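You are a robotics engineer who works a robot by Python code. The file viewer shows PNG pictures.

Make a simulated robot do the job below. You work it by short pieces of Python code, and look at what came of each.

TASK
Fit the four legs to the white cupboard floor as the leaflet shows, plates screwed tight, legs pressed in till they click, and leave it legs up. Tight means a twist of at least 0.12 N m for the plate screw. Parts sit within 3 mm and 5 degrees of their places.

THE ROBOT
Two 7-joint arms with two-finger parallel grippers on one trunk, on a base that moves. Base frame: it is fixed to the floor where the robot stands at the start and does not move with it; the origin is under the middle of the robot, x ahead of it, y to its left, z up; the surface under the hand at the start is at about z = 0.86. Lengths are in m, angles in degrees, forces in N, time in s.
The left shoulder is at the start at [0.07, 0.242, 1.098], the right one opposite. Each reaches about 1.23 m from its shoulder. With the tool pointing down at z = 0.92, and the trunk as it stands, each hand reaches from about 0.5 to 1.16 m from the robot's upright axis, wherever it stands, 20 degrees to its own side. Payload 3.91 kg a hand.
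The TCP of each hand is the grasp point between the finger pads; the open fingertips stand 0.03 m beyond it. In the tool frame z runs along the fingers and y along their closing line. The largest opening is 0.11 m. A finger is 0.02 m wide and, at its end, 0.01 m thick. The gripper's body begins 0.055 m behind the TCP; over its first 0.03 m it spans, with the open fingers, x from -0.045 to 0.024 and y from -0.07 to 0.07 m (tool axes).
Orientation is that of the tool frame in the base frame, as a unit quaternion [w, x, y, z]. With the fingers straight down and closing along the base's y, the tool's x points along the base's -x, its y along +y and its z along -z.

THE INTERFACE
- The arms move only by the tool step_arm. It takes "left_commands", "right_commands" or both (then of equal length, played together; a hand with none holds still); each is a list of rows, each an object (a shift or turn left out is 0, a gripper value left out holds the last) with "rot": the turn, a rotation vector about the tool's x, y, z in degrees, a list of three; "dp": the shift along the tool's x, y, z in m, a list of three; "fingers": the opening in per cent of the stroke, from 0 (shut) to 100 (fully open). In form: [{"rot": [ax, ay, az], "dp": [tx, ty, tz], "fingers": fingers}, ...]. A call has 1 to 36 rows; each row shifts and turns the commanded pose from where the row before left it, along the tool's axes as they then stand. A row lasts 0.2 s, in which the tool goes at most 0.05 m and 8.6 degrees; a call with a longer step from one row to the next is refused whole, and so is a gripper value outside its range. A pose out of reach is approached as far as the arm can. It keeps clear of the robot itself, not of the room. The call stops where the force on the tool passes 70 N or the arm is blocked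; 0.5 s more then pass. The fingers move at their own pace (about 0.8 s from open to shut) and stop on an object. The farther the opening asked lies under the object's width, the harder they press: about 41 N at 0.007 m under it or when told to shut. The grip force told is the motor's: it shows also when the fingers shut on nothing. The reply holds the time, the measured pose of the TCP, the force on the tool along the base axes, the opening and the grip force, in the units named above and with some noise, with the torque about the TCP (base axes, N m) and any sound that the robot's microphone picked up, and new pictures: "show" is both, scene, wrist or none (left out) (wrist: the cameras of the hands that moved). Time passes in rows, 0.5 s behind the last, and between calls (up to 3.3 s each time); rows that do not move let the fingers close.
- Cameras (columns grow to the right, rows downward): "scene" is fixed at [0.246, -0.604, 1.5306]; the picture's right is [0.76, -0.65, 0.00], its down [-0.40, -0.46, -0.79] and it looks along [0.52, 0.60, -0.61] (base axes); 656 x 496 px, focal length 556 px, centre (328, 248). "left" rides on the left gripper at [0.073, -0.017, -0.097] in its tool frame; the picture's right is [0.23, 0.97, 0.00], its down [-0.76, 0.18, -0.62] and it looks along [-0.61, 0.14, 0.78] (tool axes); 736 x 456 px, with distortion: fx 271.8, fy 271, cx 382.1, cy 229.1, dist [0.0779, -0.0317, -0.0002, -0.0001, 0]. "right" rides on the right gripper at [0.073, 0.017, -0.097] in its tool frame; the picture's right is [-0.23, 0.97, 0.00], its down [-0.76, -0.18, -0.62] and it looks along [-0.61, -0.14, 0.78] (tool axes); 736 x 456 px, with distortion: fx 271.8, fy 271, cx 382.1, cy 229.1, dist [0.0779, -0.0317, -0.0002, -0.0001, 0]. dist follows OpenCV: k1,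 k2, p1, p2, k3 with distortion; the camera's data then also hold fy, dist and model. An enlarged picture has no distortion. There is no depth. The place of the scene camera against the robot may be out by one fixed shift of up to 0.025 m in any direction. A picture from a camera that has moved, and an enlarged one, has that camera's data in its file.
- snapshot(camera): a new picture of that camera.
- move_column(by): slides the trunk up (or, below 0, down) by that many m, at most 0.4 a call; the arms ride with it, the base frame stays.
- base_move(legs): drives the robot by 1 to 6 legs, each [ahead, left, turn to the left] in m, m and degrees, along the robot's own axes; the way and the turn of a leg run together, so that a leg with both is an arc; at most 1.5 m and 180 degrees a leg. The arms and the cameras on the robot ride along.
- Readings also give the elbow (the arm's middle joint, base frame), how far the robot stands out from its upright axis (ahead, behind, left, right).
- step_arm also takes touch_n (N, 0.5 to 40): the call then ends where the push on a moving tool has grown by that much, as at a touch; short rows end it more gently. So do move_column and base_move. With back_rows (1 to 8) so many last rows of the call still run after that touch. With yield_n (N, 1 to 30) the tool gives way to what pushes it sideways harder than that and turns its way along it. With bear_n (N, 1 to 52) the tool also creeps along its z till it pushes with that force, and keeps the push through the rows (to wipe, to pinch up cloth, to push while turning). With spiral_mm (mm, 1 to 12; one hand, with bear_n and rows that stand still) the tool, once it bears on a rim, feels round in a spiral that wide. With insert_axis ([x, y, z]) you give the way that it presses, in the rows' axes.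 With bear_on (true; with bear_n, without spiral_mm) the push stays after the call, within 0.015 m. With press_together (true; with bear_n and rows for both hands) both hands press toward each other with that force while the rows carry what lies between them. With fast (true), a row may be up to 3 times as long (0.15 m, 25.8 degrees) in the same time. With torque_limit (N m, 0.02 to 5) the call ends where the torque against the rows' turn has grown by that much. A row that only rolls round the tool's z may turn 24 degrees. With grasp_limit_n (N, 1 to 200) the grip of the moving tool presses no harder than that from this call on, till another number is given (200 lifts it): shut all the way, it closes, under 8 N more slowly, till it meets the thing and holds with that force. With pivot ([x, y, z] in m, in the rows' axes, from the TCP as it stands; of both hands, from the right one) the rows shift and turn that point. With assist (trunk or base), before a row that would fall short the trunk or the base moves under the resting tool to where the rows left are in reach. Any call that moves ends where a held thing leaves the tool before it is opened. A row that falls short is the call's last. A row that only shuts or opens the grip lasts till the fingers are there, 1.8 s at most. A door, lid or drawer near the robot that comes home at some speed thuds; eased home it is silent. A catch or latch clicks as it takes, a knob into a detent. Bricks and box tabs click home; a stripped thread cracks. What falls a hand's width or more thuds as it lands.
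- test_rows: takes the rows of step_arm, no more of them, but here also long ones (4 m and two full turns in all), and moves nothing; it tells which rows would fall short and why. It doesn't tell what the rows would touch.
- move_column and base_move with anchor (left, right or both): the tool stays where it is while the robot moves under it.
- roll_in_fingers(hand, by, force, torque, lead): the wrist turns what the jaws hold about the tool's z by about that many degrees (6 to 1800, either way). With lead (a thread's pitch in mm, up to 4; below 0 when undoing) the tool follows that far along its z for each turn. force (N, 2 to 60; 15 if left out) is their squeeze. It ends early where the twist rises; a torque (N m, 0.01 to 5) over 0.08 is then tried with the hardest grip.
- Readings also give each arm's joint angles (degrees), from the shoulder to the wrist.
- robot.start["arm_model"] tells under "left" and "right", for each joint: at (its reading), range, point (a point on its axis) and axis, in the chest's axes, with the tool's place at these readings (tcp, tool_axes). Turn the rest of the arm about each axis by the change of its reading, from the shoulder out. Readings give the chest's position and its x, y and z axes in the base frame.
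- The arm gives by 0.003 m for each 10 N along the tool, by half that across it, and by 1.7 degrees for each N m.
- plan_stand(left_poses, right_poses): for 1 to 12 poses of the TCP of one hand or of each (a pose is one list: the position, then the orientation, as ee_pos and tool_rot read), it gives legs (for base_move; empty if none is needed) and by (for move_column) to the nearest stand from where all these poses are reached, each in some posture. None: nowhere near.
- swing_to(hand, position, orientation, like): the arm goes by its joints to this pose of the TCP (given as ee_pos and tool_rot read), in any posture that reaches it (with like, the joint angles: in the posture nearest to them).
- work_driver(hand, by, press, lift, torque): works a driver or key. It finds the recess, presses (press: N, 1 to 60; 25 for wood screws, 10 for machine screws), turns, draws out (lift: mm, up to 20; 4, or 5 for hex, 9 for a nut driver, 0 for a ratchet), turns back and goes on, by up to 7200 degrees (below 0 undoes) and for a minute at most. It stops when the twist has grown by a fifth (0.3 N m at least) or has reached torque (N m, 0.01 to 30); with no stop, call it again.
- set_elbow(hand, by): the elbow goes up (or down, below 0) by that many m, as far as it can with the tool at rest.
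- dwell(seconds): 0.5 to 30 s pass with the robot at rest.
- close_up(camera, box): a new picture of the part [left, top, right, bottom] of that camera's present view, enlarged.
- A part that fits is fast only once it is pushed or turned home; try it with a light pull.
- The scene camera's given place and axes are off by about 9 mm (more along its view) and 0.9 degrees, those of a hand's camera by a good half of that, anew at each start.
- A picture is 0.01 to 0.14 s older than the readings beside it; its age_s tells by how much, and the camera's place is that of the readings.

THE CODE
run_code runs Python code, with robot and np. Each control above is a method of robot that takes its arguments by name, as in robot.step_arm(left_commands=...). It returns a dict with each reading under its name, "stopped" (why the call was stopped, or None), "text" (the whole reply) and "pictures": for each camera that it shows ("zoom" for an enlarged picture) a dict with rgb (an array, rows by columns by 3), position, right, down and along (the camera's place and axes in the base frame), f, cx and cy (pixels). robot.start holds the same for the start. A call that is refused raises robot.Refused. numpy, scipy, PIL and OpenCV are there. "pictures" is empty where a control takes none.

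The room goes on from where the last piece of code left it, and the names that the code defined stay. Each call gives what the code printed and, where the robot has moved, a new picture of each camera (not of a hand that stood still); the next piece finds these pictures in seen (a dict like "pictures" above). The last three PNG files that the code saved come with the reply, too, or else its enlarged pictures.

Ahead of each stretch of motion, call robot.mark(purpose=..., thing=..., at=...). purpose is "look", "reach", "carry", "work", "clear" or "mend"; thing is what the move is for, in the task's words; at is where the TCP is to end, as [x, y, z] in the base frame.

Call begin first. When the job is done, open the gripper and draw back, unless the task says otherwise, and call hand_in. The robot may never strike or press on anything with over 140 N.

Request:
begin()

```text
The code runs in /workdir/runs/start0.
t: 0.0
left_ee_pos: [0.7851, 0.3172, 1.1481]
left_tool_rot: [-0.001, 0.0, 1.0, 0.001]
left_force: [-0.4, -0.6, 0.3]
left_wrist_torque: [-0.01, 0.01, -0.02]
left_width: 0.11
left_grip_force: 0.0
left_joint angles: [92.0, 49.2, -65.5, 96.5, 94.2, -115.4, 48.5]
left_elbow: [0.4472, 0.6347, 1.1291]
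right_ee_pos: [0.7347, -0.3904, 1.1817]
right_tool_rot: [-0.001, 0.0, 1.0, 0.0]
right_force: [0.2, 0.9, 0.5]
right_wrist_torque: [-0.03, 0.01, -0.01]
right_width: 0.11
right_grip_force: 0.0
right_joint angles: [98.4, 57.9, -70.0, 100.2, -80.4, 115.3, -134.8]
right_elbow: [0.3816, -0.6842, 1.1562]
trunk travel left (down, up): [-0.543, 0.397]
robot x, y, heading: [-0.0043, -0.0033, 0.1]
stands out: [0.852, 0.27, 0.725, 0.775]
chest position: [0.009, 0.0002, 1.0984]
chest axes: [[1.0, 0.0, -0.0096], [0.0, 1.0, 0.0005], [0.0096, -0.0005, 1.0]]
at 0 s; pictures: scene, right, left
```

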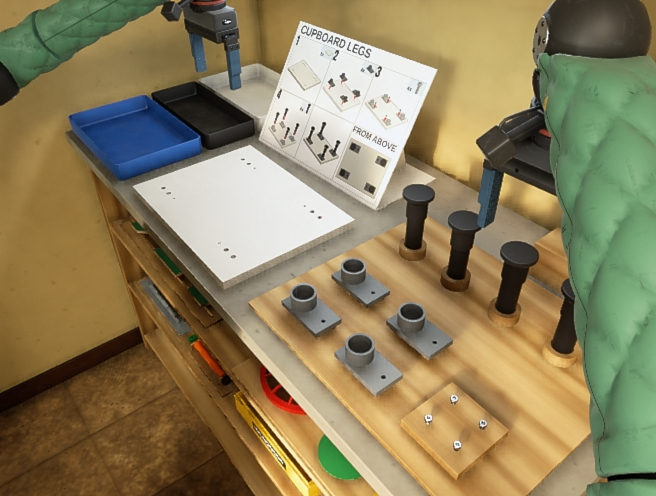

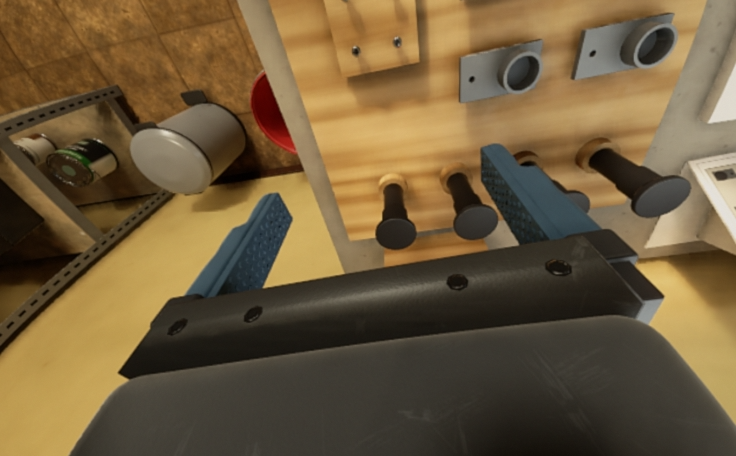

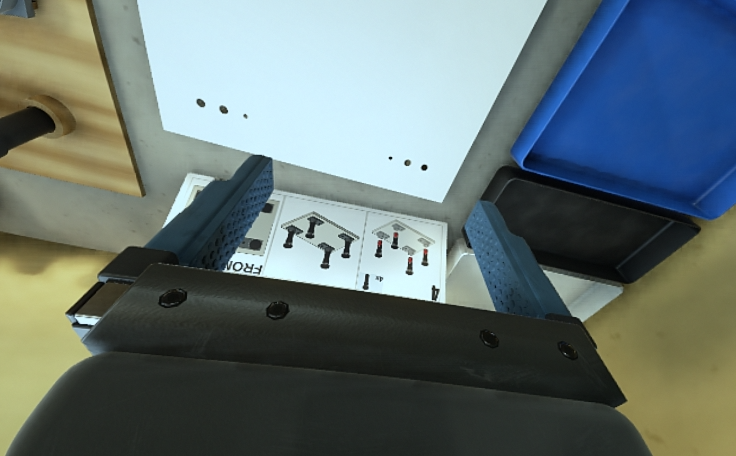

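```python
from PIL import Image
import json
print(robot.start.keys())
print({k:(v if k not in('pictures',) else None) for k,v in robot.start.items()})
def save(p,name):
    Image.fromarray(p['rgb']).save(name)
r=robot.close_up(camera='scene',box=[250,10,450,215]); z=r['pictures']['zoom']; save(z,'leaf.png'); print(z['rgb'].shape,{k:v for k,v in z.items() if k!='rgb'})
r=robot.close_up(camera='scene',box=[260,230,480,410]); save(r['pictures']['zoom'],'plates.png')
r=robot.close_up(camera='scene',box=[120,130,370,310]); save(r['pictures']['zoom'],'panel.png')
for c,p in robot.start['pictures'].items(): print(c,{k:v for k,v in p.items() if k!='rgb'})
```

```text
dict_keys(['stopped', 'text', 't', 'left_ee_pos', 'left_tool_rot', 'left_force', 'left_wrist_torque', 'left_width', 'left_grip_force', 'left_joint angles', 'left_elbow', 'right_ee_pos', 'right_tool_rot', 'right_force', 'right_wrist_torque', 'right_width', 'right_grip_force', 'right_joint angles', 'right_elbow', 'trunk travel left (down, up)', 'robot x, y, heading', 'stands out', 'chest position', 'chest axes', 'pictures', 'arm_model'])
{'stopped': None, 'text': 't: 0.0\nleft_ee_pos: [0.7851, 0.3172, 1.1481]\nleft_tool_rot: [-0.001, 0.0, 1.0, 0.001]\nleft_force: [-0.4, -0.6, 0.3]\nleft_wrist_torque: [-0.01, 0.01, -0.02]\nleft_width: 0.11\nleft_grip_force: 0.0\nleft_joint angles: [92.0, 49.2, -65.5, 96.5, 94.2, -115.4, 48.5]\nleft_elbow: [0.4472, 0.6347, 1.1291]\nright_ee_pos: [0.7347, -0.3904, 1.1817]\nright_tool_rot: [-0.001, 0.0, 1.0, 0.0]\nright_force: [0.2, 0.9, 0.5]\nright_wrist_torque: [-0.03, 0.01, -0.01]\nright_width: 0.11\nright_grip_force: 0.0\nright_joint angles: [98.4, 57.9, -70.0, 100.2, -80.4, 115.3, -134.8]\nright_elbow: [0.3816, -0.6842, 1.1562]\ntrunk travel left (down, up): [-0.543, 0.397]\nrobot x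, y, heading: [-0.0043, -0.0033, 0.1]\nstands out: [0.852, 0.27, 0.725, 0.775]\nchest position: [0.009, 0.0002, 1.0984]\nchest axes: [[1.0, 0.0, -0.0096], [0.0, 1.0, 0.0005], [0.0096, -0.0005, 1.0]]', 't': 0.0, 'left_ee_pos': [0.7851, 0.3172, 1.1481], 'left_tool_rot': [-0.001, 0.0, 1.0, 0.001], 'left_force': [-0.4, -0.6, 0.3], 'left_wrist_torque': [-0.01, 0.01, -0.02], 'left_width': 0.11, 'left_grip_force': 0.0, 'left_joint angles': [92.0, 49.2, -65.5, 96.5, 94.2, -115.4, 48.5], 'left_elbow': [0.4472, 0.6347, 1.1291], 'right_ee_pos': [0.7347, -0.3904, 1.1817], 'right_tool_rot': [-0.001, 0.0, 1.0, 0.0], 'right_force': [0.2, 0.9, 0.5], 'right_wrist_torque': [-0.03, 0.01, -0.01], 'right_width': 0.11, 'right_grip_force': 0.0, 'right_joint angles': [98.4, 57.9, -70.0, 100.2, -80.4, 115.3, -134.8], 'right_elbow': [0.3816, -0.6842, 1.1562], 'trunk travel left (down, up)': [-0.543, 0.397], 'robot x, y, heading': [-0.0043, -0.0033, 0.1], 'stands out': [0.852, 0.27, 0.725, 0.775], 'chest position': [0.009, 0.0002, 1.0984], 'chest axes': [[1.0, 0.0, -0.0096], [0.0, 1.0, 0.0005], [0.0096, -0.0005, 1.0]], 'pictures': None, 'arm_model': {'left': {'at': [92.01, 49.21, -65.5, 96.55, 94.2, -115.37, 48.5], 'range': [[-66.0, 170.0], [-23.0, 147.0], [-147.0, 147.0], [2.0, 144.0], [-164.0, 164.0], [-115.0, 115.0], [-172.0, 172.0]], 'point': [[0.0595, 0.1564, 0.0012], [0.0595, 0.2431, 0.0012], [0.1653, 0.3659, 0.0059], [0.4372, 0.6305, 0.0333], [0.5585, 0.5478, 0.1064], [0.7592, 0.3181, 0.2555], [0.7602, 0.3181, 0.2005]], 'axis': [[0.0, -1.0, 0.0005], [-0.0446, 0.0005, 0.999], [-0.6526, -0.7572, -0.0288], [0.3543, -0.2714, -0.8949], [-0.591, 0.6766, -0.4392], [-0.7487, -0.6628, -0.0136], [-0.0182, 0.0, 0.9998]], 'slides': [False, False, False, False, False, False, False], 'tcp': [0.7626, 0.3181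, 0.0655], 'tool_axes': [[-0.9998, -0.0002, -0.0182], [-0.0002, 1.0, 0.0], [0.0182, 0.0, -0.9998]]}, 'right': {'at': [98.4, 57.89, -70.04, 100.2, -80.39, 115.34, -134.79], 'range': [[-66.0, 170.0], [-23.0, 147.0], [-147.0, 147.0], [2.0, 144.0], [-164.0, 164.0], [-115.0, 115.0], [-172.0, 172.0]], 'point': [[0.0595, -0.1553, 0.0014], [0.0595, -0.2419, 0.0014], [0.1446, -0.3794, 0.0149], [0.3706, -0.6814, 0.0635], [0.4951, -0.6066, 0.1397], [0.7085, -0.3887, 0.2887], [0.7095, -0.3887, 0.2337]], 'axis': [[0.0, -1.0, 0.0005], [0.1556, -0.0005, -0.9878], [0.5251, -0.847, 0.0831], [-0.4319, -0.181, 0.8836], [0.6288, 0.6419, 0.4389], [-0.7096, 0.7045, -0.0137], [0.0182, -0.0011, -0.9998]], 'slides': [False, False, False, False, False, False, False], 'tcp': [0.712, -0.3889, 0.0987], 'tool_axes': [[-0.9998, 0.0001, -0.0182], [0.0001, 1.0, -0.0011], [0.0182, -0.0011, -0.9998]]}}}
(496, 656, 3) {'position': array([ 0.246 , -0.604 ,  1.5306]), 'right': array([ 0.756 , -0.6546,  0.    ]), 'down': array([-0.4012, -0.4634, -0.7901]), 'along': array([ 0.5172,  0.5973, -0.6129]), 'f': 1345.9, 'cx': 274.8, 'cy': 575.8, 'age_s': 0.021}
scene {'position': array([ 0.246 , -0.604 ,  1.5306]), 'right': array([ 0.756 , -0.6546,  0.    ]), 'down': array([-0.4012, -0.4634, -0.7901]), 'along': array([ 0.5172,  0.5973, -0.6129]), 'f': 556.3, 'cx': 328.0, 'cy': 248.0, 'age_s': 0.021}
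right {'position': array([ 0.664 , -0.374 ,  1.2792]), 'right': array([0.2278, 0.9737, 0.    ]), 'down': array([ 0.7626, -0.1784,  0.6219]), 'along': array([ 0.6055, -0.1416, -0.7831]), 'f': 271.8, 'cx': 382.1, 'cy': 229.1, 'fy': 271.0, 'dist': array([ 0.0779, -0.0317, -0.0002, -0.0001,  0.    ]), 'model': 'radial', 'age_s': 0.022}
left {'position': array([0.7127, 0.2989, 1.2442]), 'right': array([-0.2266,  0.974 ,  0.0037]), 'down': array([0.7626, 0.1751, 0.6227]), 'along': array([ 0.6059,  0.1438, -0.7824]), 'f': 271.8, 'cx': 382.1, 'cy': 229.1, 'fy': 271.0, 'dist': array([ 0.0779, -0.0317, -0.0002, -0.0001,  0.    ]), 'model': 'radial', 'age_s': 0.049}
at 0 s; pictures: leaf.png, plates.png, panel.png
```

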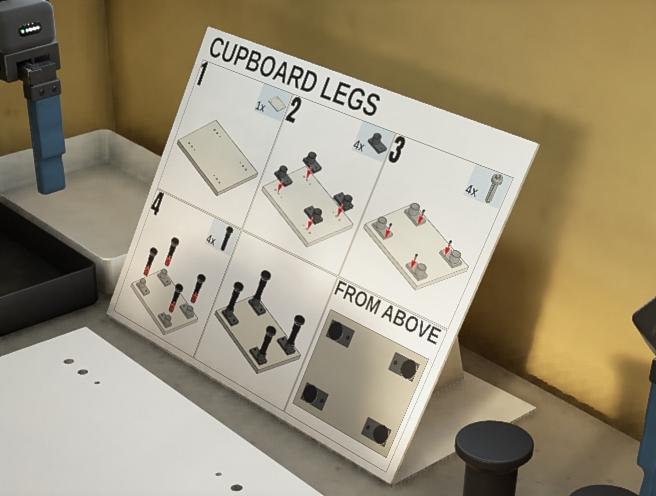

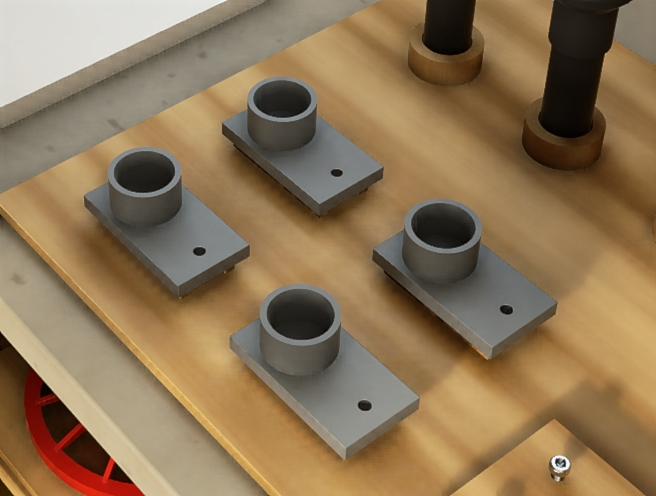

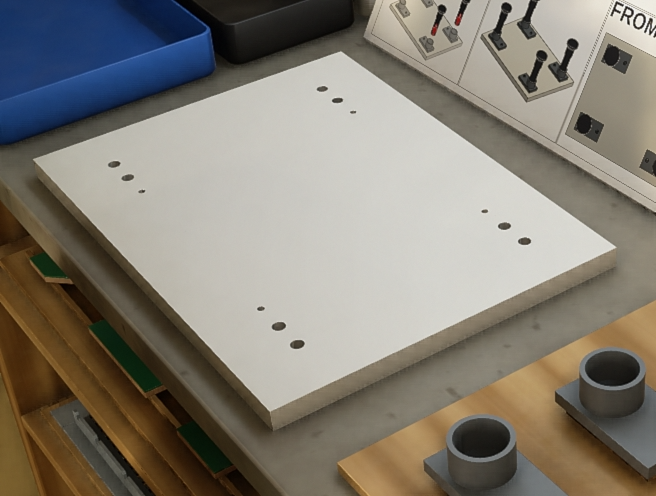

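```python
def zoom(cam,box,name=None):
    z=robot.close_up(camera=cam,box=box)['pictures']['zoom']
    if name: save(z,name)
    return z
a=zoom('scene',[315,50,435,140],'a.png')
b=zoom('scene',[262,90,402,205],'b.png')
c=zoom('scene',[390,370,520,485],'c.png')
```

```text
at 0 s; pictures: a.png, b.png, c.png
```

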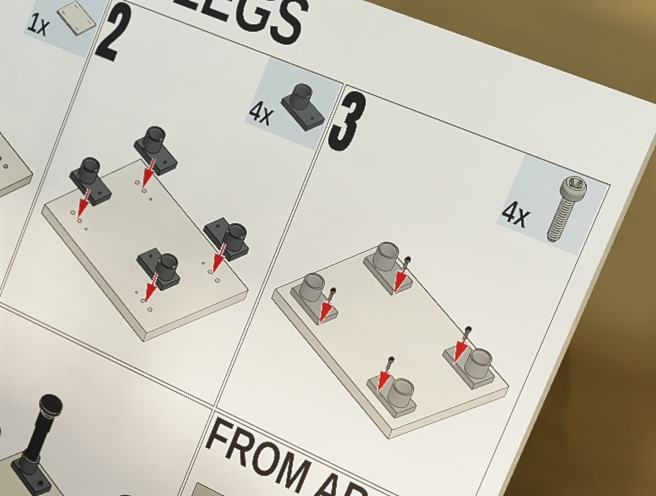

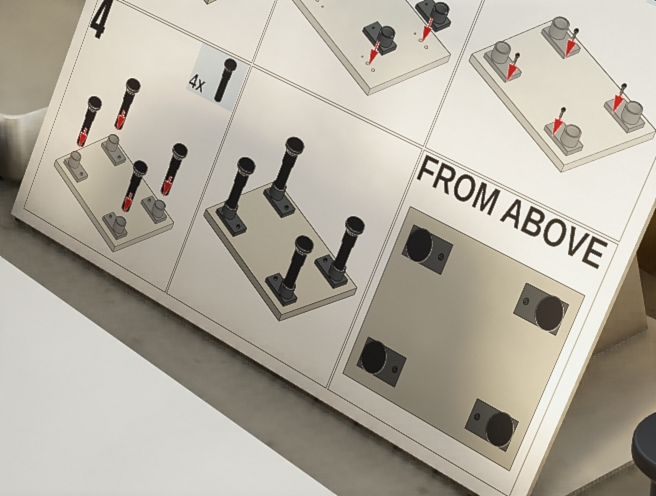

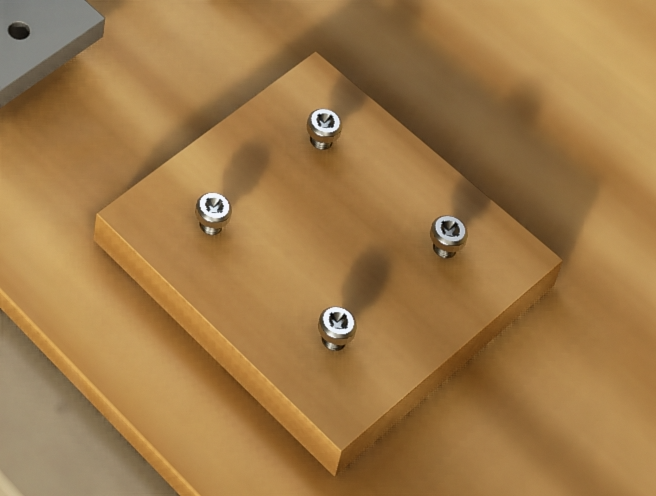

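```python
a=zoom('scene',[380,170,620,380],'a.png')
b=zoom('right',[320,130,560,280],'b.png')
c=zoom('right',[300,0,560,130],'c.png')
```

```text
at 0 s; pictures: a.png, b.png, c.png
```

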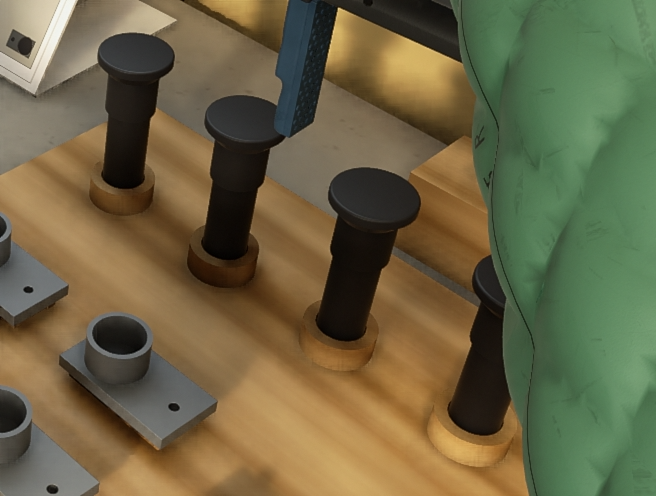

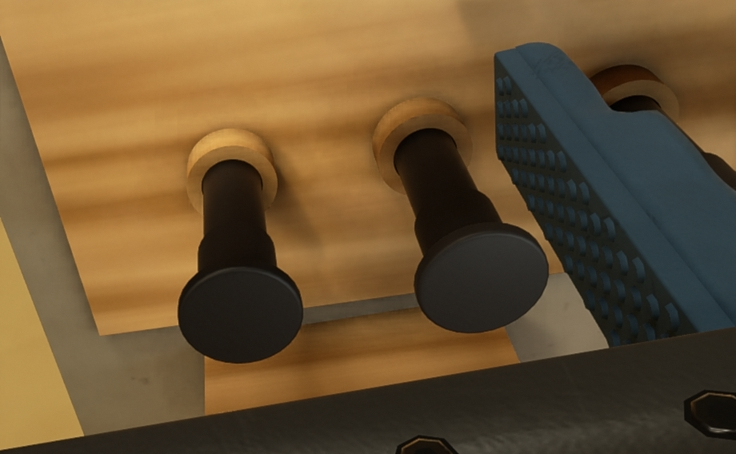

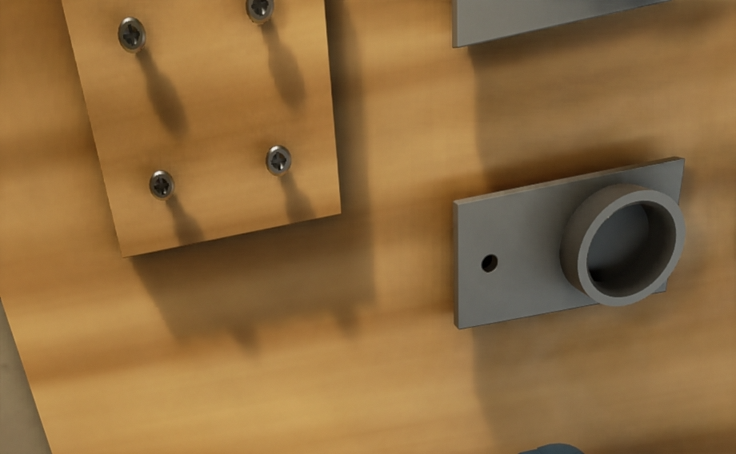

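```python
import cv2, pickle
from scipy.spatial.transform import Rotation as Rot
np.set_printoptions(precision=4,suppress=True,linewidth=150)
def camR(p): return np.array([p['right'],p['down'],p['along']]).T
def norm_xy(p,uv):
    uv=np.atleast_2d(np.array(uv,float))
    K=np.array([[p['f'],0,p['cx']],[0,p.get('fy',p['f']),p['cy']],[0,0,1]])
    d=np.array(p['dist'],float) if 'dist' in p else np.zeros(5)
    return cv2.undistortPointsIter(uv.reshape(-1,1,2),K,d,None,None,(3,50,1e-9)).reshape(-1,2)
def ray(p,uv):
    xy=norm_xy(p,uv)[0]
    d=camR(p)@np.array([xy[0],xy[1],1.]); return np.array(p['position'],float),d/np.linalg.norm(d)
def onz(p,uv,z):
    o,d=ray(p,uv); return o+d*(z-o[2])/d[2]
def proj(p,X):
    X=np.atleast_2d(np.array(X,float)); Y=(X-p['position'])@camR(p)
    K=np.array([[p['f'],0,p['cx']],[0,p.get('fy',p['f']),p['cy']],[0,0,1]])
    d=np.array(p['dist'],float) if 'dist' in p else np.zeros(5)
    return cv2.projectPoints(Y,np.zeros(3),np.zeros(3),K,d)[0].reshape(-1,2)
def tri(obs):
    A=np.zeros((3,3));b=np.zeros(3);rs=[]
    for p,uv in obs:
        o,d=ray(p,uv);M=np.eye(3)-np.outer(d,d);A+=M;b+=M@o;rs.append((o,M))
    X=np.linalg.solve(A,b)
    return X,[round(float(np.linalg.norm(M@(X-o))),4) for o,M in rs]
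S0=robot.start['pictures']
sc_scr=zoom('scene',[390,370,520,485]); r_scr=zoom('right',[300,0,560,130])
sc_pl=zoom('scene',[260,230,480,410]); sc_leg=zoom('scene',[380,170,620,380]); r_leg=zoom('right',[320,130,560,280]); sc_pan=zoom('scene',[120,130,370,310])
print('screw',tri([(sc_scr,(324,121)),(r_scr,(279,160))]))
print('screw',tri([(sc_scr,(449,229)),(r_scr,(162,184))]))
print('screw',tri([(sc_scr,(338,321)),(r_scr,(131,34))]))
print('screw',tri([(sc_scr,(213,207)),(r_scr,(260,6))]))
print('block corner',tri([(sc_scr,(316,52)),(r_scr,(341,213))]),tri([(sc_scr,(561,261)),(r_scr,(122,256))]))
print('plate hole',tri([(sc_pl,(506.5,310)),(r_scr,(489.5,263))]))
print('socket',tri([(sc_pl,(443,226)),(r_scr,(631,248))]))
print('leg3 top',tri([(sc_leg,(374,195)),(r_leg,(482,281))]))
l_pan=zoom('left',[140,60,460,220],'a.png')
for uv in [(114,164),(128,177.5),(142,191),(322,89),(337,100.5),(353,112),(485,211),(504,226),(524.5,241),(261,308.5),(279,326),(297,344.5),(34,159),(339,52),(616,248),(271,411)]:
    print(uv,onz(sc_pan,uv,0.878))
```

```text
screw (array([ 0.696 , -0.359 ,  0.8942]), [0.0054, 0.0054])
screw (array([ 0.6934, -0.4087,  0.8939]), [0.0044, 0.0044])
screw (array([ 0.6446, -0.4061,  0.8904]), [0.0051, 0.0051])
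screw (array([ 0.6475, -0.3558,  0.889 ]), [0.006, 0.006])
block corner (array([ 0.7214, -0.3365,  0.8864]), [0.0055, 0.0055]) (array([ 0.7162, -0.435 ,  0.8852]), [0.0039, 0.0039])
plate hole (array([ 0.7533, -0.2761,  0.8958]), [0.0064, 0.0064])
socket (array([ 0.7558, -0.2243,  0.9184]), [0.0073, 0.0073])
leg3 top (array([ 0.8622, -0.3135,  1.0396]), [0.0025, 0.0025])
(114, 164) [0.6626 0.4361 0.878 ]
(128, 177.5) [0.6613 0.409  0.878 ]
(142, 191) [0.6599 0.3826 0.878 ]
(322, 89) [0.8693 0.4297 0.878 ]
(337, 100.5) [0.8675 0.4029 0.878 ]
(353, 112) [0.8665 0.3762 0.878 ]
(485, 211) [0.8549 0.1743 0.878 ]
(504, 226) [0.8528 0.1476 0.878 ]
(524.5, 241) [0.8516 0.1209 0.878 ]
(261, 308.5) [0.6481 0.1814 0.878 ]
(279, 326) [0.6467 0.1548 0.878 ]
(297, 344.5) [0.6447 0.1281 0.878 ]
(34, 159) [0.615 0.488 0.878]
(339, 52) [0.9226 0.4798 0.878 ]
(616, 248) [0.8993 0.0669 0.878 ]
(271, 411) [0.5916 0.079  0.878 ]
at 0 s; pictures: a.png
```

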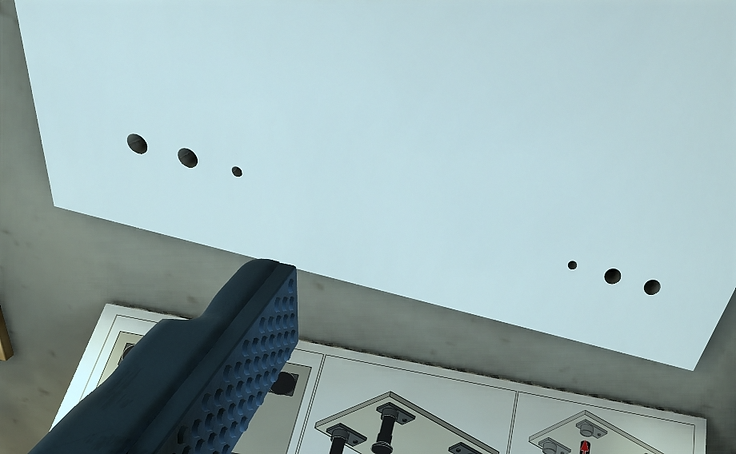

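```python
pairs=[((322,89),(652.5,287)),((337,100.5),(612.5,276)),((353,112),(572,265)),((485,211),(237,171.5)),((504,226),(187.5,158)),((524.5,241),(137,143.5)),((339,52),(694,370)),((616,248),(54,206))]
for a,b in pairs:
    print(tri([(sc_pan,a),(l_pan,b)]), onz(l_pan,b,0.878))
a=zoom('scene',[325,250,395,315],'a.png')
b=zoom('scene',[275,275,350,345],'b.png')
c=zoom('right',[560,0,700,90],'c.png')
```

```text
(array([0.8554, 0.396 , 0.8996]), [0.0058, 0.0058]) [0.8706 0.4004 0.878 ]
(array([0.8545, 0.3717, 0.8987]), [0.0057, 0.0057]) [0.8692 0.3743 0.878 ]
(array([0.8541, 0.3475, 0.8977]), [0.0053, 0.0053]) [0.8678 0.3486 0.878 ]
(array([0.849 , 0.1622, 0.8888]), [0.0033, 0.0033]) [0.8566 0.1565 0.878 ]
(array([0.848 , 0.1372, 0.8878]), [0.0034, 0.0034]) [0.8552 0.131  0.878 ]
(array([0.8472, 0.1119, 0.8868]), [0.0029, 0.0029]) [0.8535 0.1057 0.878 ]
(array([0.9014, 0.4373, 0.9045]), [0.005, 0.005]) [0.922  0.4471 0.878 ]
(array([0.8943, 0.0602, 0.885 ]), [0.0015, 0.0015]) [0.8995 0.0546 0.878 ]
at 0 s; pictures: a.png, b.png, c.png
```

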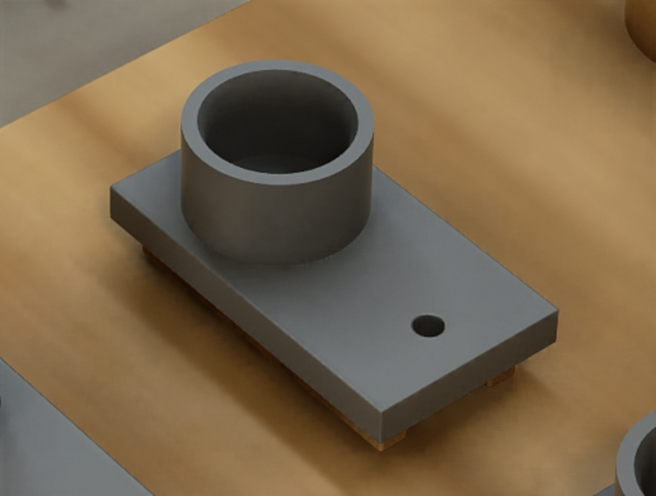

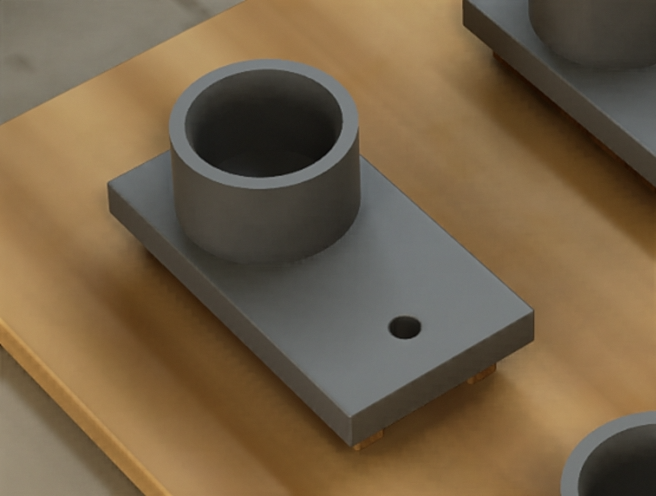

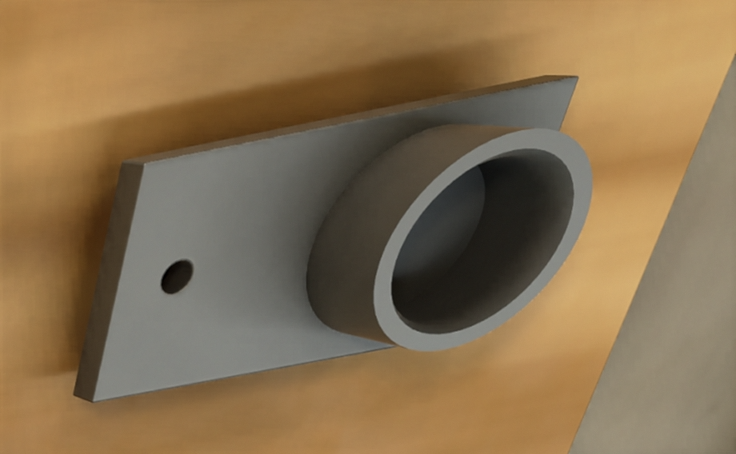

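```python
def quatR(q): return Rot.from_quat([q[1],q[2],q[3],q[0]]).as_matrix()
def Rquat(R):
    q=Rot.from_matrix(R).as_quat(); return [float(q[3]),float(q[0]),float(q[1]),float(q[2])]
st=robot.start
tp=np.array(st['right_ee_pos']); tR=quatR(st['right_tool_rot'])
pr=S0['right']
print((pr['position']-tp)@tR, tR.T@camR(pr))
def draw(p,pts,name,col=(255,0,0),r=3):
    im=p['rgb'].copy()
    for u,v in proj(p,pts):
        if abs(u)<5000 and abs(v)<5000: cv2.circle(im,(int(round(u*16)),int(round(v*16))),r*16,col,1,cv2.LINE_AA,4)
    Image.fromarray(im).save(name)
fp=np.array([[x,y,z] for x in(-.01,.01) for y in(-.055,.055) for z in (0.03,0,-0.03)])
f1=zoom('right',[200,180,330,260]); f2=zoom('right',[450,130,580,210])
draw(f1,tp+fp@tR.T,'a.png');draw(f2,tp+fp@tR.T,'b.png')
f3=zoom('right',[120,100,680,400]);draw(f3,tp+fp@tR.T,'c.png')
for i in range(5):
    r=robot.snapshot(camera='right'); print(r.keys() if i==0 else '', r['pictures']['right']['position'], r.get('right_ee_pos'))
```

```text
[ 0.0709  0.0164 -0.0974] [[-0.2278 -0.7614 -0.6071]
 [ 0.9737 -0.1784 -0.1416]
 [-0.0005 -0.6234  0.7819]]
dict_keys(['stopped', 'text', 'taken', 'pictures']) [ 0.664  -0.374   1.2792] None
 [ 0.664  -0.374   1.2792] None
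 [ 0.664  -0.374   1.2792] None
 [ 0.664  -0.374   1.2792] None
 [ 0.664  -0.374   1.2792] None
at 0 s; pictures: a.png, b.png, c.png
```

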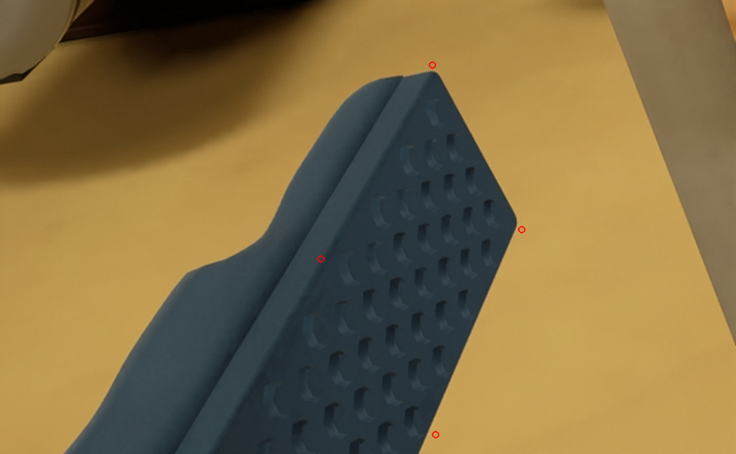

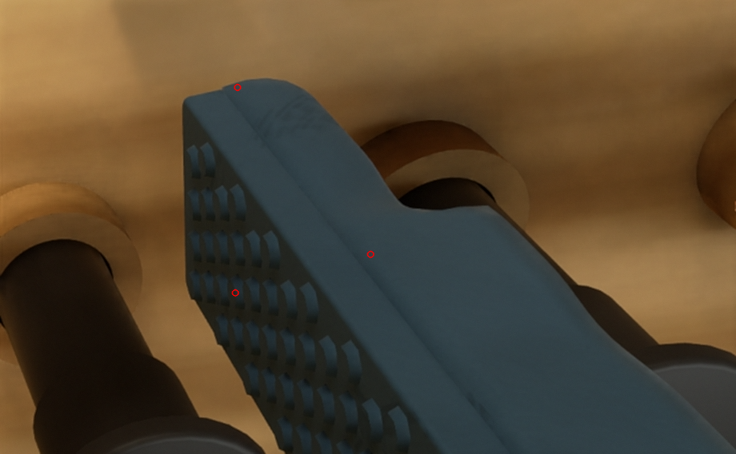

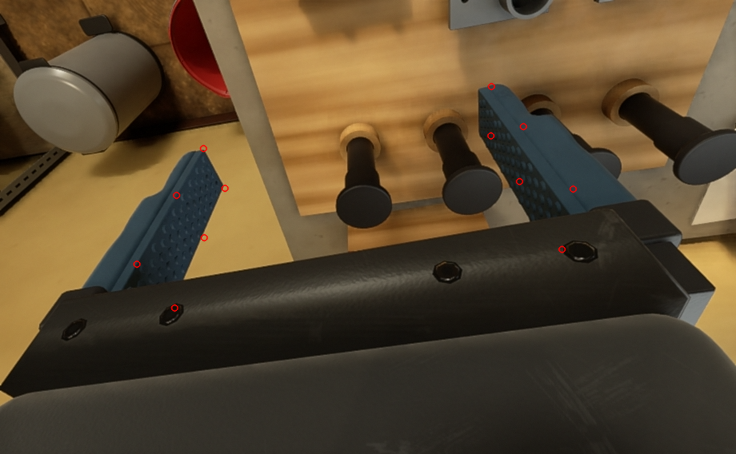

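```python
R0=np.array([[-1,0,0],[0,1,0],[0,0,-1.]])
def Ryaw(a): return Rot.from_euler('z',a,degrees=True).as_matrix()@R0
def pose(p,a): return [float(x) for x in p]+Rquat(Ryaw(a))
pts={'P1':(0.655,-0.09),'P4':(0.755,-0.225),'A':(0.648,0.112),'B':(0.853,0.106),'C':(0.665,0.407),'D':(0.87,0.40),'drv':(0.98,-0.37)}
for n,xy in pts.items():
    for z in(0.92,1.15):
        r=robot.plan_stand(right_poses=[pose([*xy,z],-90)]); print(n,z,r['text'])
r=robot.plan_stand(right_poses=[pose([*xy,z],-90) for n,xy in pts.items() if n!='P4' for z in(0.92,1.15)]); print(r)
am=st['arm_model']
def fk(hand,q,allp=False):
    m=am[hand];T=np.eye(4);P=[]
    for i in range(7):
        ax=np.array(m['axis'][i]);ax=ax/np.linalg.norm(ax);pt=np.array(m['point'][i])
        P.append(T[:3,:3]@pt+T[:3,3])
        R=Rot.from_rotvec(ax*np.radians(q[i]-m['at'][i])).as_matrix();A=np.eye(4);A[:3,:3]=R;A[:3,3]=pt-R@pt;T=T@A
    p=T[:3,:3]@np.array(m['tcp'])+T[:3,3];R=T[:3,:3]@np.array(m['tool_axes']).T
    return (p,R,P) if allp else (p,R)
print(fk('right',st['right_joint angles']))
```

```text
P1 0.92 legs: []
by: 0.0
P1 1.15 legs: []
by: 0.0
P4 0.92 legs: []
by: 0.0
P4 1.15 legs: []
by: 0.0
A 0.92 legs: []
by: 0.0
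A 1.15 legs: []
by: 0.0
B 0.92 legs: [[0.075, 0.0, 0.0]]
by: 0.0
B 1.15 legs: [[0.075, 0.0, 0.0]]
by: 0.0
C 0.92 legs: [[0.075, 0.0, 0.0]]
by: 0.0
C 1.15 legs: [[0.075, 0.075, 0.0]]
by: 0.0
D 0.92 legs: [[0.15, 0.15, 0.0]]
by: 0.0
D 1.15 legs: [[0.225, 0.15, 0.0]]
by: 0.0
drv 0.92 legs: [[0.075, -0.075, 0.0]]
by: 0.0
drv 1.15 legs: [[0.15, 0.0, 0.0]]
by: 0.0
{'stopped': None, 'text': 'legs: [[0.075, 0.075, 0.0], [0.0, 0.0, 30.0]]\nby: 0.0', 'legs': [[0.075, 0.075, 0.0], [0.0, 0.0, 30.0]], 'by': 0.0, 'pictures': {}}
(array([ 0.712 , -0.3889,  0.099 ]), array([[-0.9998,  0.0001,  0.0194],
       [ 0.0001,  1.    , -0.0003],
       [-0.0194, -0.0003, -0.9998]]))
at 0 s; pictures: scene
```

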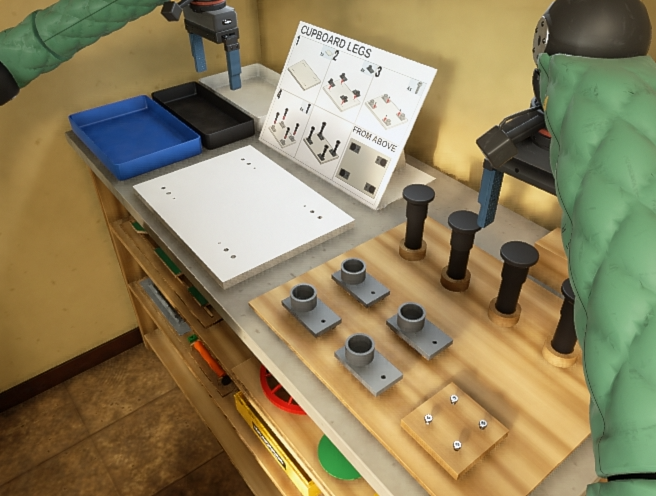

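```python
sc=S0['scene']
for n,uv,z in [('wall',(0,412),0),('wall',(140,343),0),('bench',(66,131),.86),('bench',(230,315),.86),('bench',(370,490),.86),('leg',(145,343),0),('back',(420,160),.86),('back',(520,212),.86),('leaf',(259,140),.86),('leaf',(377,210),.86),('leafbase',(436,178),.86),('right',(545,485),.86)]:
    print(n,onz(sc,uv,z))
for z in (1.05,1.08,1.1,1.12): print(onz(sc,(300,21),z),onz(sc,(437,69),z))
for z in (0.88,.9,.92,.94): print(onz(sc_leg,(412,169),z),onz(r_leg,(205,362),z),onz(r_leg,(519,362),z))
a=zoom('scene',[520,200,656,496],'a.png')
a=zoom('scene',[0,0,330,250],'b.png')
```

```text
wall [0.1613 0.9281 0.    ]
wall [ 0.6414  0.9093 -0.    ]
bench [0.6146 0.9017 0.86  ]
bench [0.5639 0.0181 0.86  ]
bench [ 0.5262 -0.3612  0.86  ]
leg [0.6553 0.8973 0.    ]
back [1.2159 0.1689 0.86  ]
back [ 1.2059 -0.1249  0.86  ]
leaf [0.9776 0.5175 0.86  ]
leaf [0.9793 0.0814 0.86  ]
leafbase [1.1791 0.0862 0.86  ]
right [ 0.6988 -0.5019  0.86  ]
[1.3096 0.7515 1.05  ] [1.3105 0.2243 1.05  ]
[1.2432 0.6669 1.08  ] [1.244  0.1726 1.08  ]
[1.1989 0.6105 1.1   ] [1.1997 0.1381 1.1   ]
[1.1546 0.5541 1.12  ] [1.1554 0.1036 1.12  ]
[ 1.1123 -0.2178  0.88  ] [ 1.0247 -0.4535  0.88  ] [ 1.0715 -0.2536  0.88  ]
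[ 1.0856 -0.2296  0.9   ] [ 1.0066 -0.4495  0.9   ] [ 1.0511 -0.2597  0.9   ]
[ 1.059  -0.2415  0.92  ] [ 0.9886 -0.4456  0.92  ] [ 1.0306 -0.2657  0.92  ]
[ 1.0324 -0.2534  0.94  ] [ 0.9705 -0.4416  0.94  ] [ 1.0102 -0.2717  0.94  ]
at 0 s; pictures: a.png, b.png
```

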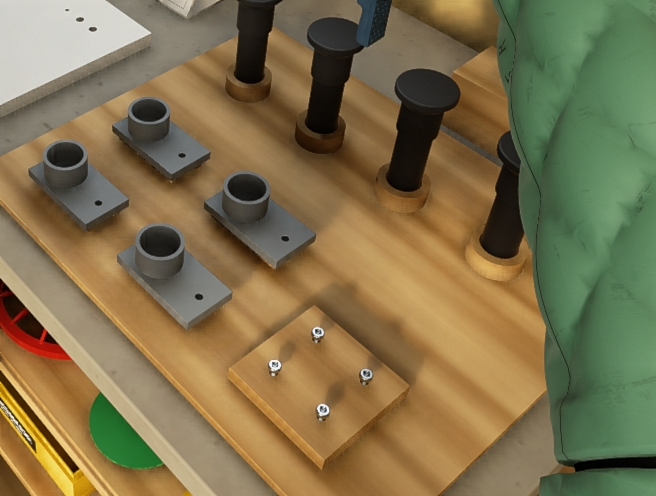

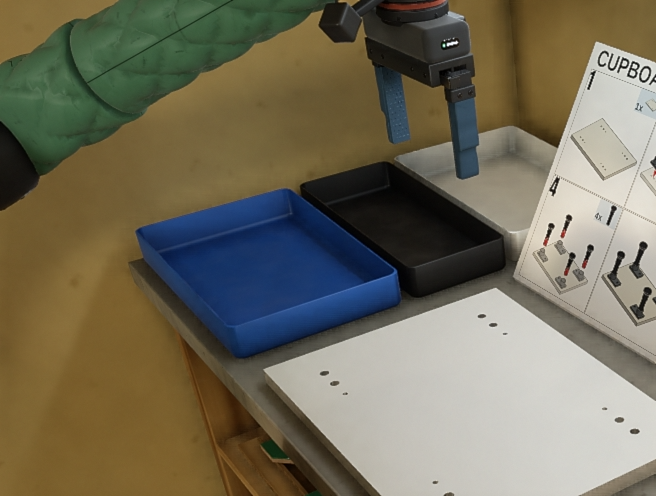

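```python
from scipy.spatial.transform import Slerp
from scipy.interpolate import CubicSpline
CMD={'right':[np.array(pr['position'])-R0@np.array([0.073,0.017,-0.097]),R0.copy()],'left':[np.array(st['left_ee_pos']),R0.copy()]}
LOG=[]
def rows_from(hand,poses,fing=None):
    p,R=CMD[hand];rows=[]
    for i,(p2,R2) in enumerate(poses):
        row={'dp':[float(x) for x in R.T@(p2-p)],'rot':[float(x) for x in Rot.from_matrix(R.T@R2).as_rotvec(degrees=True)]}
        if fing is not None:
            f=fing[i] if isinstance(fing,(list,np.ndarray)) else fing
            if f is not None: row['fingers']=float(f)
        rows.append(row);p,R=p2,R2
    return rows
def path(hand,wps,R1=None,dyaw=None,v=0.04,w=8.0,rad=0.04,rs=(0,1),nmin=3):
    """rounded polyline with eased speed; turn spread over the share rs of the time"""
    p0,Ra=CMD[hand];P=[p0]+[np.array(x,float) for x in wps];D=[P[0]]
    for i in range(1,len(P)-1):
        a,b,c=P[i-1:i+2];la,lc=np.linalg.norm(a-b),np.linalg.norm(c-b)
        ra=min(rad,la*(0.5 if i>1 else 0.6));rc=min(rad,lc*(0.5 if i<len(P)-2 else 0.6))
        s,e=b+(a-b)/la*ra,b+(c-b)/lc*rc
        for t in np.linspace(0,1,12): D.append((1-t)**2*s+2*t*(1-t)*b+t*t*e)
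    D.append(P[-1]);D=np.array(D);L=np.r_[0,np.cumsum(np.linalg.norm(np.diff(D,axis=0),axis=1))]
    if dyaw is not None: rv=np.array([0,0,np.radians(dyaw)])
    elif R1 is not None: rv=Rot.from_matrix(R1@Ra.T).as_rotvec()
    else: rv=np.zeros(3)
    def prof(n):
        k=np.minimum(np.minimum(np.arange(1,n+1),np.arange(n,0,-1)),3.0);return np.cumsum(k)/k.sum()
    for n in range(nmin,200):
        s=prof(n);i0=int(round(rs[0]*n));i1=max(i0+1,int(round(rs[1]*n)))
        u=np.r_[np.zeros(i0),prof(i1-i0),np.ones(max(0,n-i1))][:n]
        if np.diff(np.r_[0,s]).max()*L[-1]<=v and np.diff(np.r_[0,u]).max()*np.degrees(np.linalg.norm(rv))<=w and u[-1]>0.999: break
    return [(np.array([np.interp(si*L[-1],L,D[:,k]) for k in range(3)]),Rot.from_rotvec(rv*ui).as_matrix()@Ra) for si,ui in zip(s,u)]
def yawof(R): return float(np.degrees(np.arctan2(-R[1,0],-R[0,0])))
def brief(r,hand='right'):
    R=quatR(r[hand+'_tool_rot'])
    print('t',r['t'],'stop:',r['stopped'],'| pos',r[hand+'_ee_pos'],'cmd',CMD[hand][0],'yaw %.2f'%yawof(R),'z',R[:,2],'F',r[hand+'_force'],'T',r[hand+'_wrist_torque'],'w',r[hand+'_width'],'g',r[hand+'_grip_force'],'\n  q',r[hand+'_joint angles'],'elbow',r[hand+'_elbow'])
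    known=('t:','left_','right_','trunk travel','robot x','stands out','chest ')
    for l in r['text'].split('\n'):
        k=l.split(':')[0]
        if k not in st: print('  >>',l)
def go(hand,poses,fing=None,**kw):
    global last
    rows=rows_from(hand,poses,fing)
    r=robot.step_arm(**{hand+'_commands':rows},**kw);last=r
    CMD[hand]=[poses[-1][0].copy(),poses[-1][1].copy()]
    LOG.append((hand,CMD[hand][0].copy(),CMD[hand][1].copy(),{k:v for k,v in r.items() if k!='pictures'}))
    brief(r,hand);return r
print(CMD['right'][0])
ps=path('right',[[0.652,-0.10,1.02]])
print(robot.test_rows(right_commands=rows_from('right',ps,60))['text'])
robot.mark(purpose='reach',thing='first plate',at=[0.652,-0.10,0.93])
r=go('right',ps,60,show='wrist')
print(r['pictures']['right']['position'],camR(r['pictures']['right']))
```

```text
[ 0.737  -0.391   1.1822]
every row is in reach
t 3.3 stop: None | pos [0.6506, -0.1021, 1.022] cmd [ 0.652 -0.1    1.02 ] yaw -0.00 z [-0.004  0.    -1.   ] F [0.0, -0.4, 1.1] T [-0.03, 0.0, 0.02] w 0.0657 g 0.0 
  q [99.4, 42.2, -87.1, 118.3, -79.8, 94.6, -103.3] elbow [0.4861, -0.5818, 1.1688]
  >> right joints allow a turn about the tool's z of: [280.0, -70.0]
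[ 0.5782 -0.0831  1.119 ] [[ 0.2259  0.7639  0.6046]
 [ 0.9742 -0.1761 -0.1413]
 [-0.0016  0.6209 -0.784 ]]
at 3 s; pictures: scene, right
```

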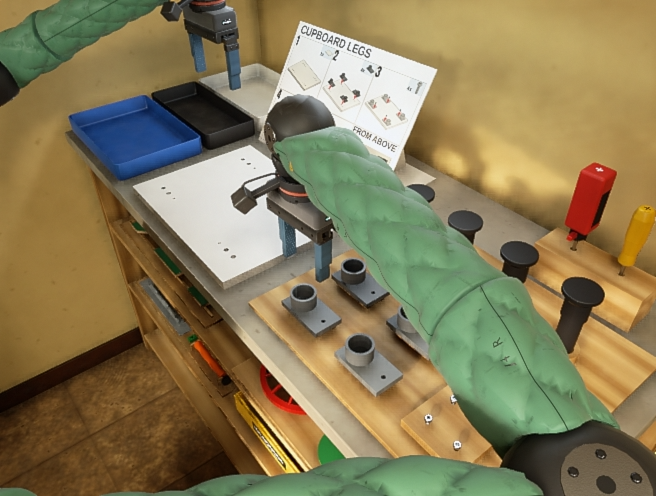

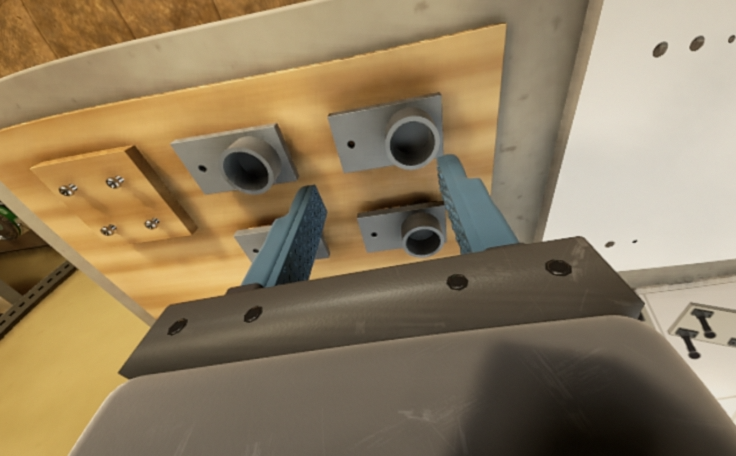

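```python
V1={'full':seen['right'],'scene':seen['scene']}
sc_drv=zoom('scene',[520,150,656,340],'a.png')
sc_drv2=zoom('scene',[545,155,645,260],'b.png')
V1['P1']=zoom('right',[315,80,465,180],'c.png')
print(V1['P1']['position'],seen['right']['position'])
```

```text
[ 0.5782 -0.0831  1.119 ] [ 0.5782 -0.0831  1.119 ]
at 3 s; pictures: a.png, b.png, c.png
```

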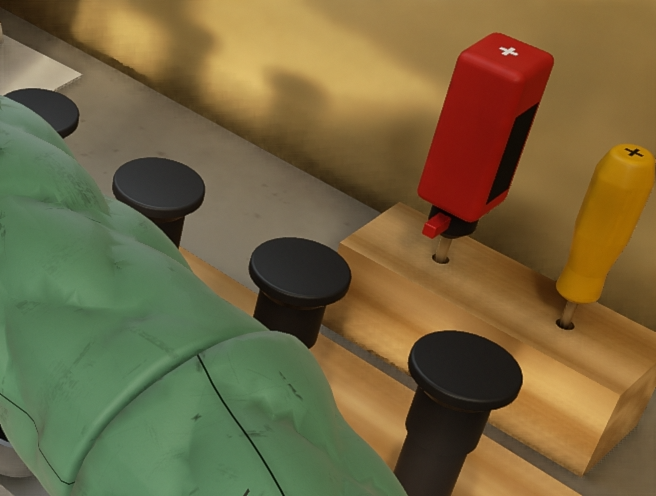

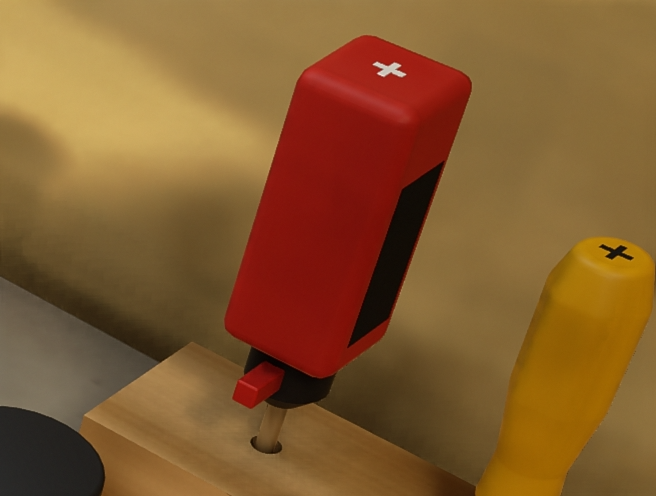

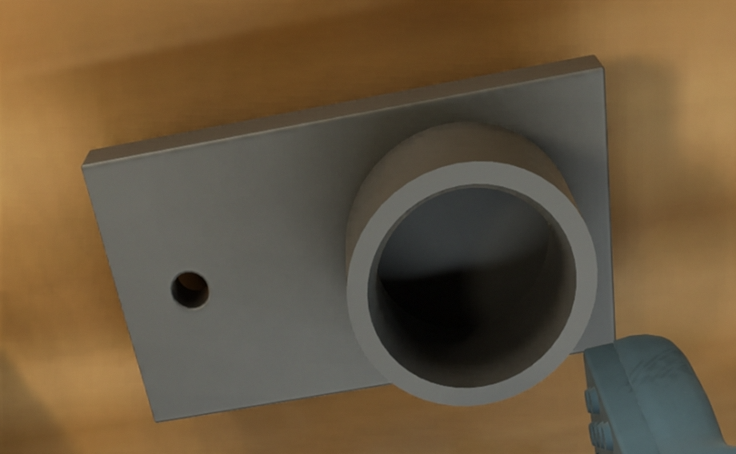

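```python
from scipy.optimize import least_squares
from scipy.ndimage import map_coordinates, gaussian_filter1d, gaussian_filter
CAL={'right':np.zeros(6),'left':np.zeros(6),'scene':np.zeros(6)}  # shift (cam axes), rotvec (cam axes)
def cal(p,cam='right',c=None):
    c=CAL[cam] if c is None else c
    q=dict(p);R=camR(p);u,_,vt=np.linalg.svd(R);R=u@vt
    q['position']=np.array(p['position'])+R@c[:3];R2=R@Rot.from_rotvec(c[3:]).as_matrix()
    q['right'],q['down'],q['along']=R2.T;return q
def zoom_at(cam,X,size,full=None):
    full=full or robot.snapshot(camera=cam)['pictures'][cam]
    H,W=full['rgb'].shape[:2]
    pts=np.array(X)+np.array([[a,b,0] for a in(-1,1) for b in(-1,1)])*size/2
    uv=proj(cal(full,cam),pts);c=(uv.max(0)+uv.min(0))/2;h=(uv.max(0)-uv.min(0))/2
    h=np.maximum(h,[W/12,H/12])
    box=[max(0,c[0]-h[0]),max(0,c[1]-h[1]),min(W,c[0]+h[0]),min(H,c[1]+h[1])]
    return zoom(cam,[int(round(b)) for b in box])
def ortho(p,X,size,n=300):
    """top view: image up = +x, left = +y"""
    g=(np.arange(n)-(n-1)/2)*size/n
    yy,xx=np.meshgrid(-g,-g);P=np.c_[xx.ravel()+X[0],yy.ravel()+X[1],np.full(n*n,X[2])]
    uv=proj(p,P).astype(np.float32).reshape(n,n,2)
    return cv2.remap(p['rgb'],uv[...,0],uv[...,1],cv2.INTER_LINEAR)
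def circ(p,X,r,dr,sign=1,it=3,arc=None,fixr=False,chan=None):
    g=gaussian_filter(p['rgb'].astype(float)@np.array(chan if chan is not None else [1/3]*3),0.8);c=np.array(X[:2],float)
    th=np.radians(np.arange(0,360,5.) if arc is None else np.array(arc,float))
    for k in range(it):
        d=dr/(1+k);rr=np.linspace(max(r-d,0.0003),r+d,81)
        P=np.array([[c[0]+q*np.cos(t),c[1]+q*np.sin(t),X[2]] for t in th for q in rr])
        uv=proj(p,P);v=map_coordinates(g,[uv[:,1],uv[:,0]],order=1,mode='nearest').reshape(len(th),-1)
        dv=gaussian_filter1d(v,2,axis=1,order=1);dv=dv*sign if sign else abs(dv)
        j=dv.argmax(1);E=c+np.c_[np.cos(th),np.sin(th)]*rr[j][:,None]
        s=least_squares(lambda x:np.linalg.norm(E-x[:2],axis=1)-(r if fixr else x[2]),[c[0],c[1],r],loss='cauchy',f_scale=0.0004/(1+k*1.5),x_scale=0.001)
        c=s.x[:2];r=r if fixr else s.x[2]
    return np.array([c[0],c[1],X[2]]),r,float(np.median(abs(s.fun)))
def tile(p,C,r,size,label='',n=220):
    im=ortho(p,C,size,n).copy()
    for t in np.radians(np.arange(0,360,20)):
        cv2.circle(im,(int((n-1)/2+r*np.cos(t)*n/size+.5),int((n-1)/2+r*np.sin(t)*n/size+.5)),1,(255,0,0),-1)
    cv2.putText(im,label,(3,14),0,0.5,(0,255,0),1);return im
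def sheet(ims,name,k=5):
    ims=list(ims)
    k=min(k,len(ims))
    while len(ims)%k: ims.append(np.zeros_like(ims[0]))
    Image.fromarray(np.vstack([np.hstack(ims[i:i+k]) for i in range(0,len(ims),k)])).save(name)
OBS=[] # (cam, view id, raw pose, name, normalised xy)
def pz(p): return {k:np.array(p[k]) for k in('position','right','down','along')}
def addobs(cam,vid,p,name,uv):
    global OBS
    OBS=[o for o in OBS if not(o[0]==cam and o[1]==vid and o[3]==name)]
    OBS.append((cam,vid,pz(p),name,norm_xy(p,uv)[0]))
def meas(cam,vid,p,name,X,r,dr,sign=1,size=None,add=True,**kw):
    pc=cal(p,cam);C,rr,e=circ(pc,X,r,dr,sign,**kw)
    if add: addobs(cam,vid,p,name,proj(pc,C)[0])
    print(vid,name,C,'r %.2f e %.3f mm'%(rr*1e3,e*1e3))
    TIL.append(tile(pc,C,rr,size or max(0.016,r*3),f'{vid} {name}'));return C
TIL=[]
F=V1['full']
for n,uv,z,r_,dr,sg in [('P1h',(351,144.5),.89,.0027,.002,1),('P3h',(203,168),.89,.0027,.002,1),('P2h',(374,234.5),.89,.0027,.002,1),
   ('P1s',(413,141),.915,.016,.002,1),('P3s',(246,171),.915,.016,.002,1),('P2s',(424,241),.915,.016,.002,1),
   ('A0',(660,49),.878,.005,.003,1),('A1',(697,43.5),.878,.005,.003,1),('B1',(610,244),.878,.005,.003,1),('B2',(635,241.5),.878,.0025,.002,1)]:
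    X=onz(F,uv,z);V1[n]=zoom_at('right',X,0.05,F);meas('right','v1',V1[n],n,X,r_,dr,sg)
sheet(TIL,'a.png')
V1['scr']=zoom('right',[25,135,205,255],'b.png')
V1['B']=zoom('right',[560,210,680,285],'c.png')
```

```text
v1 P1h [ 0.6586 -0.1292  0.89  ] r 3.45 e 0.043 mm
v1 P3h [ 0.6515 -0.2648  0.89  ] r 3.44 e 0.104 mm
v1 P2h [ 0.7606 -0.1346  0.89  ] r 3.46 e 0.032 mm
v1 P1s [ 0.6587 -0.0788  0.915 ] r 15.52 e 0.160 mm
v1 P3s [ 0.6536 -0.2133  0.915 ] r 17.27 e 0.021 mm
v1 P2s [ 0.7606 -0.0834  0.915 ] r 16.29 e 0.225 mm
v1 A0 [0.6484 0.1056 0.878 ] r 5.00 e 0.020 mm
v1 A1 [0.6497 0.1307 0.878 ] r 4.99 e 0.027 mm
v1 B1 [0.8441 0.1209 0.878 ] r 5.02 e 0.026 mm
v1 B2 [0.8455 0.1461 0.878 ] r 2.70 e 0.021 mm
at 3 s; pictures: a.png, b.png, c.png
```

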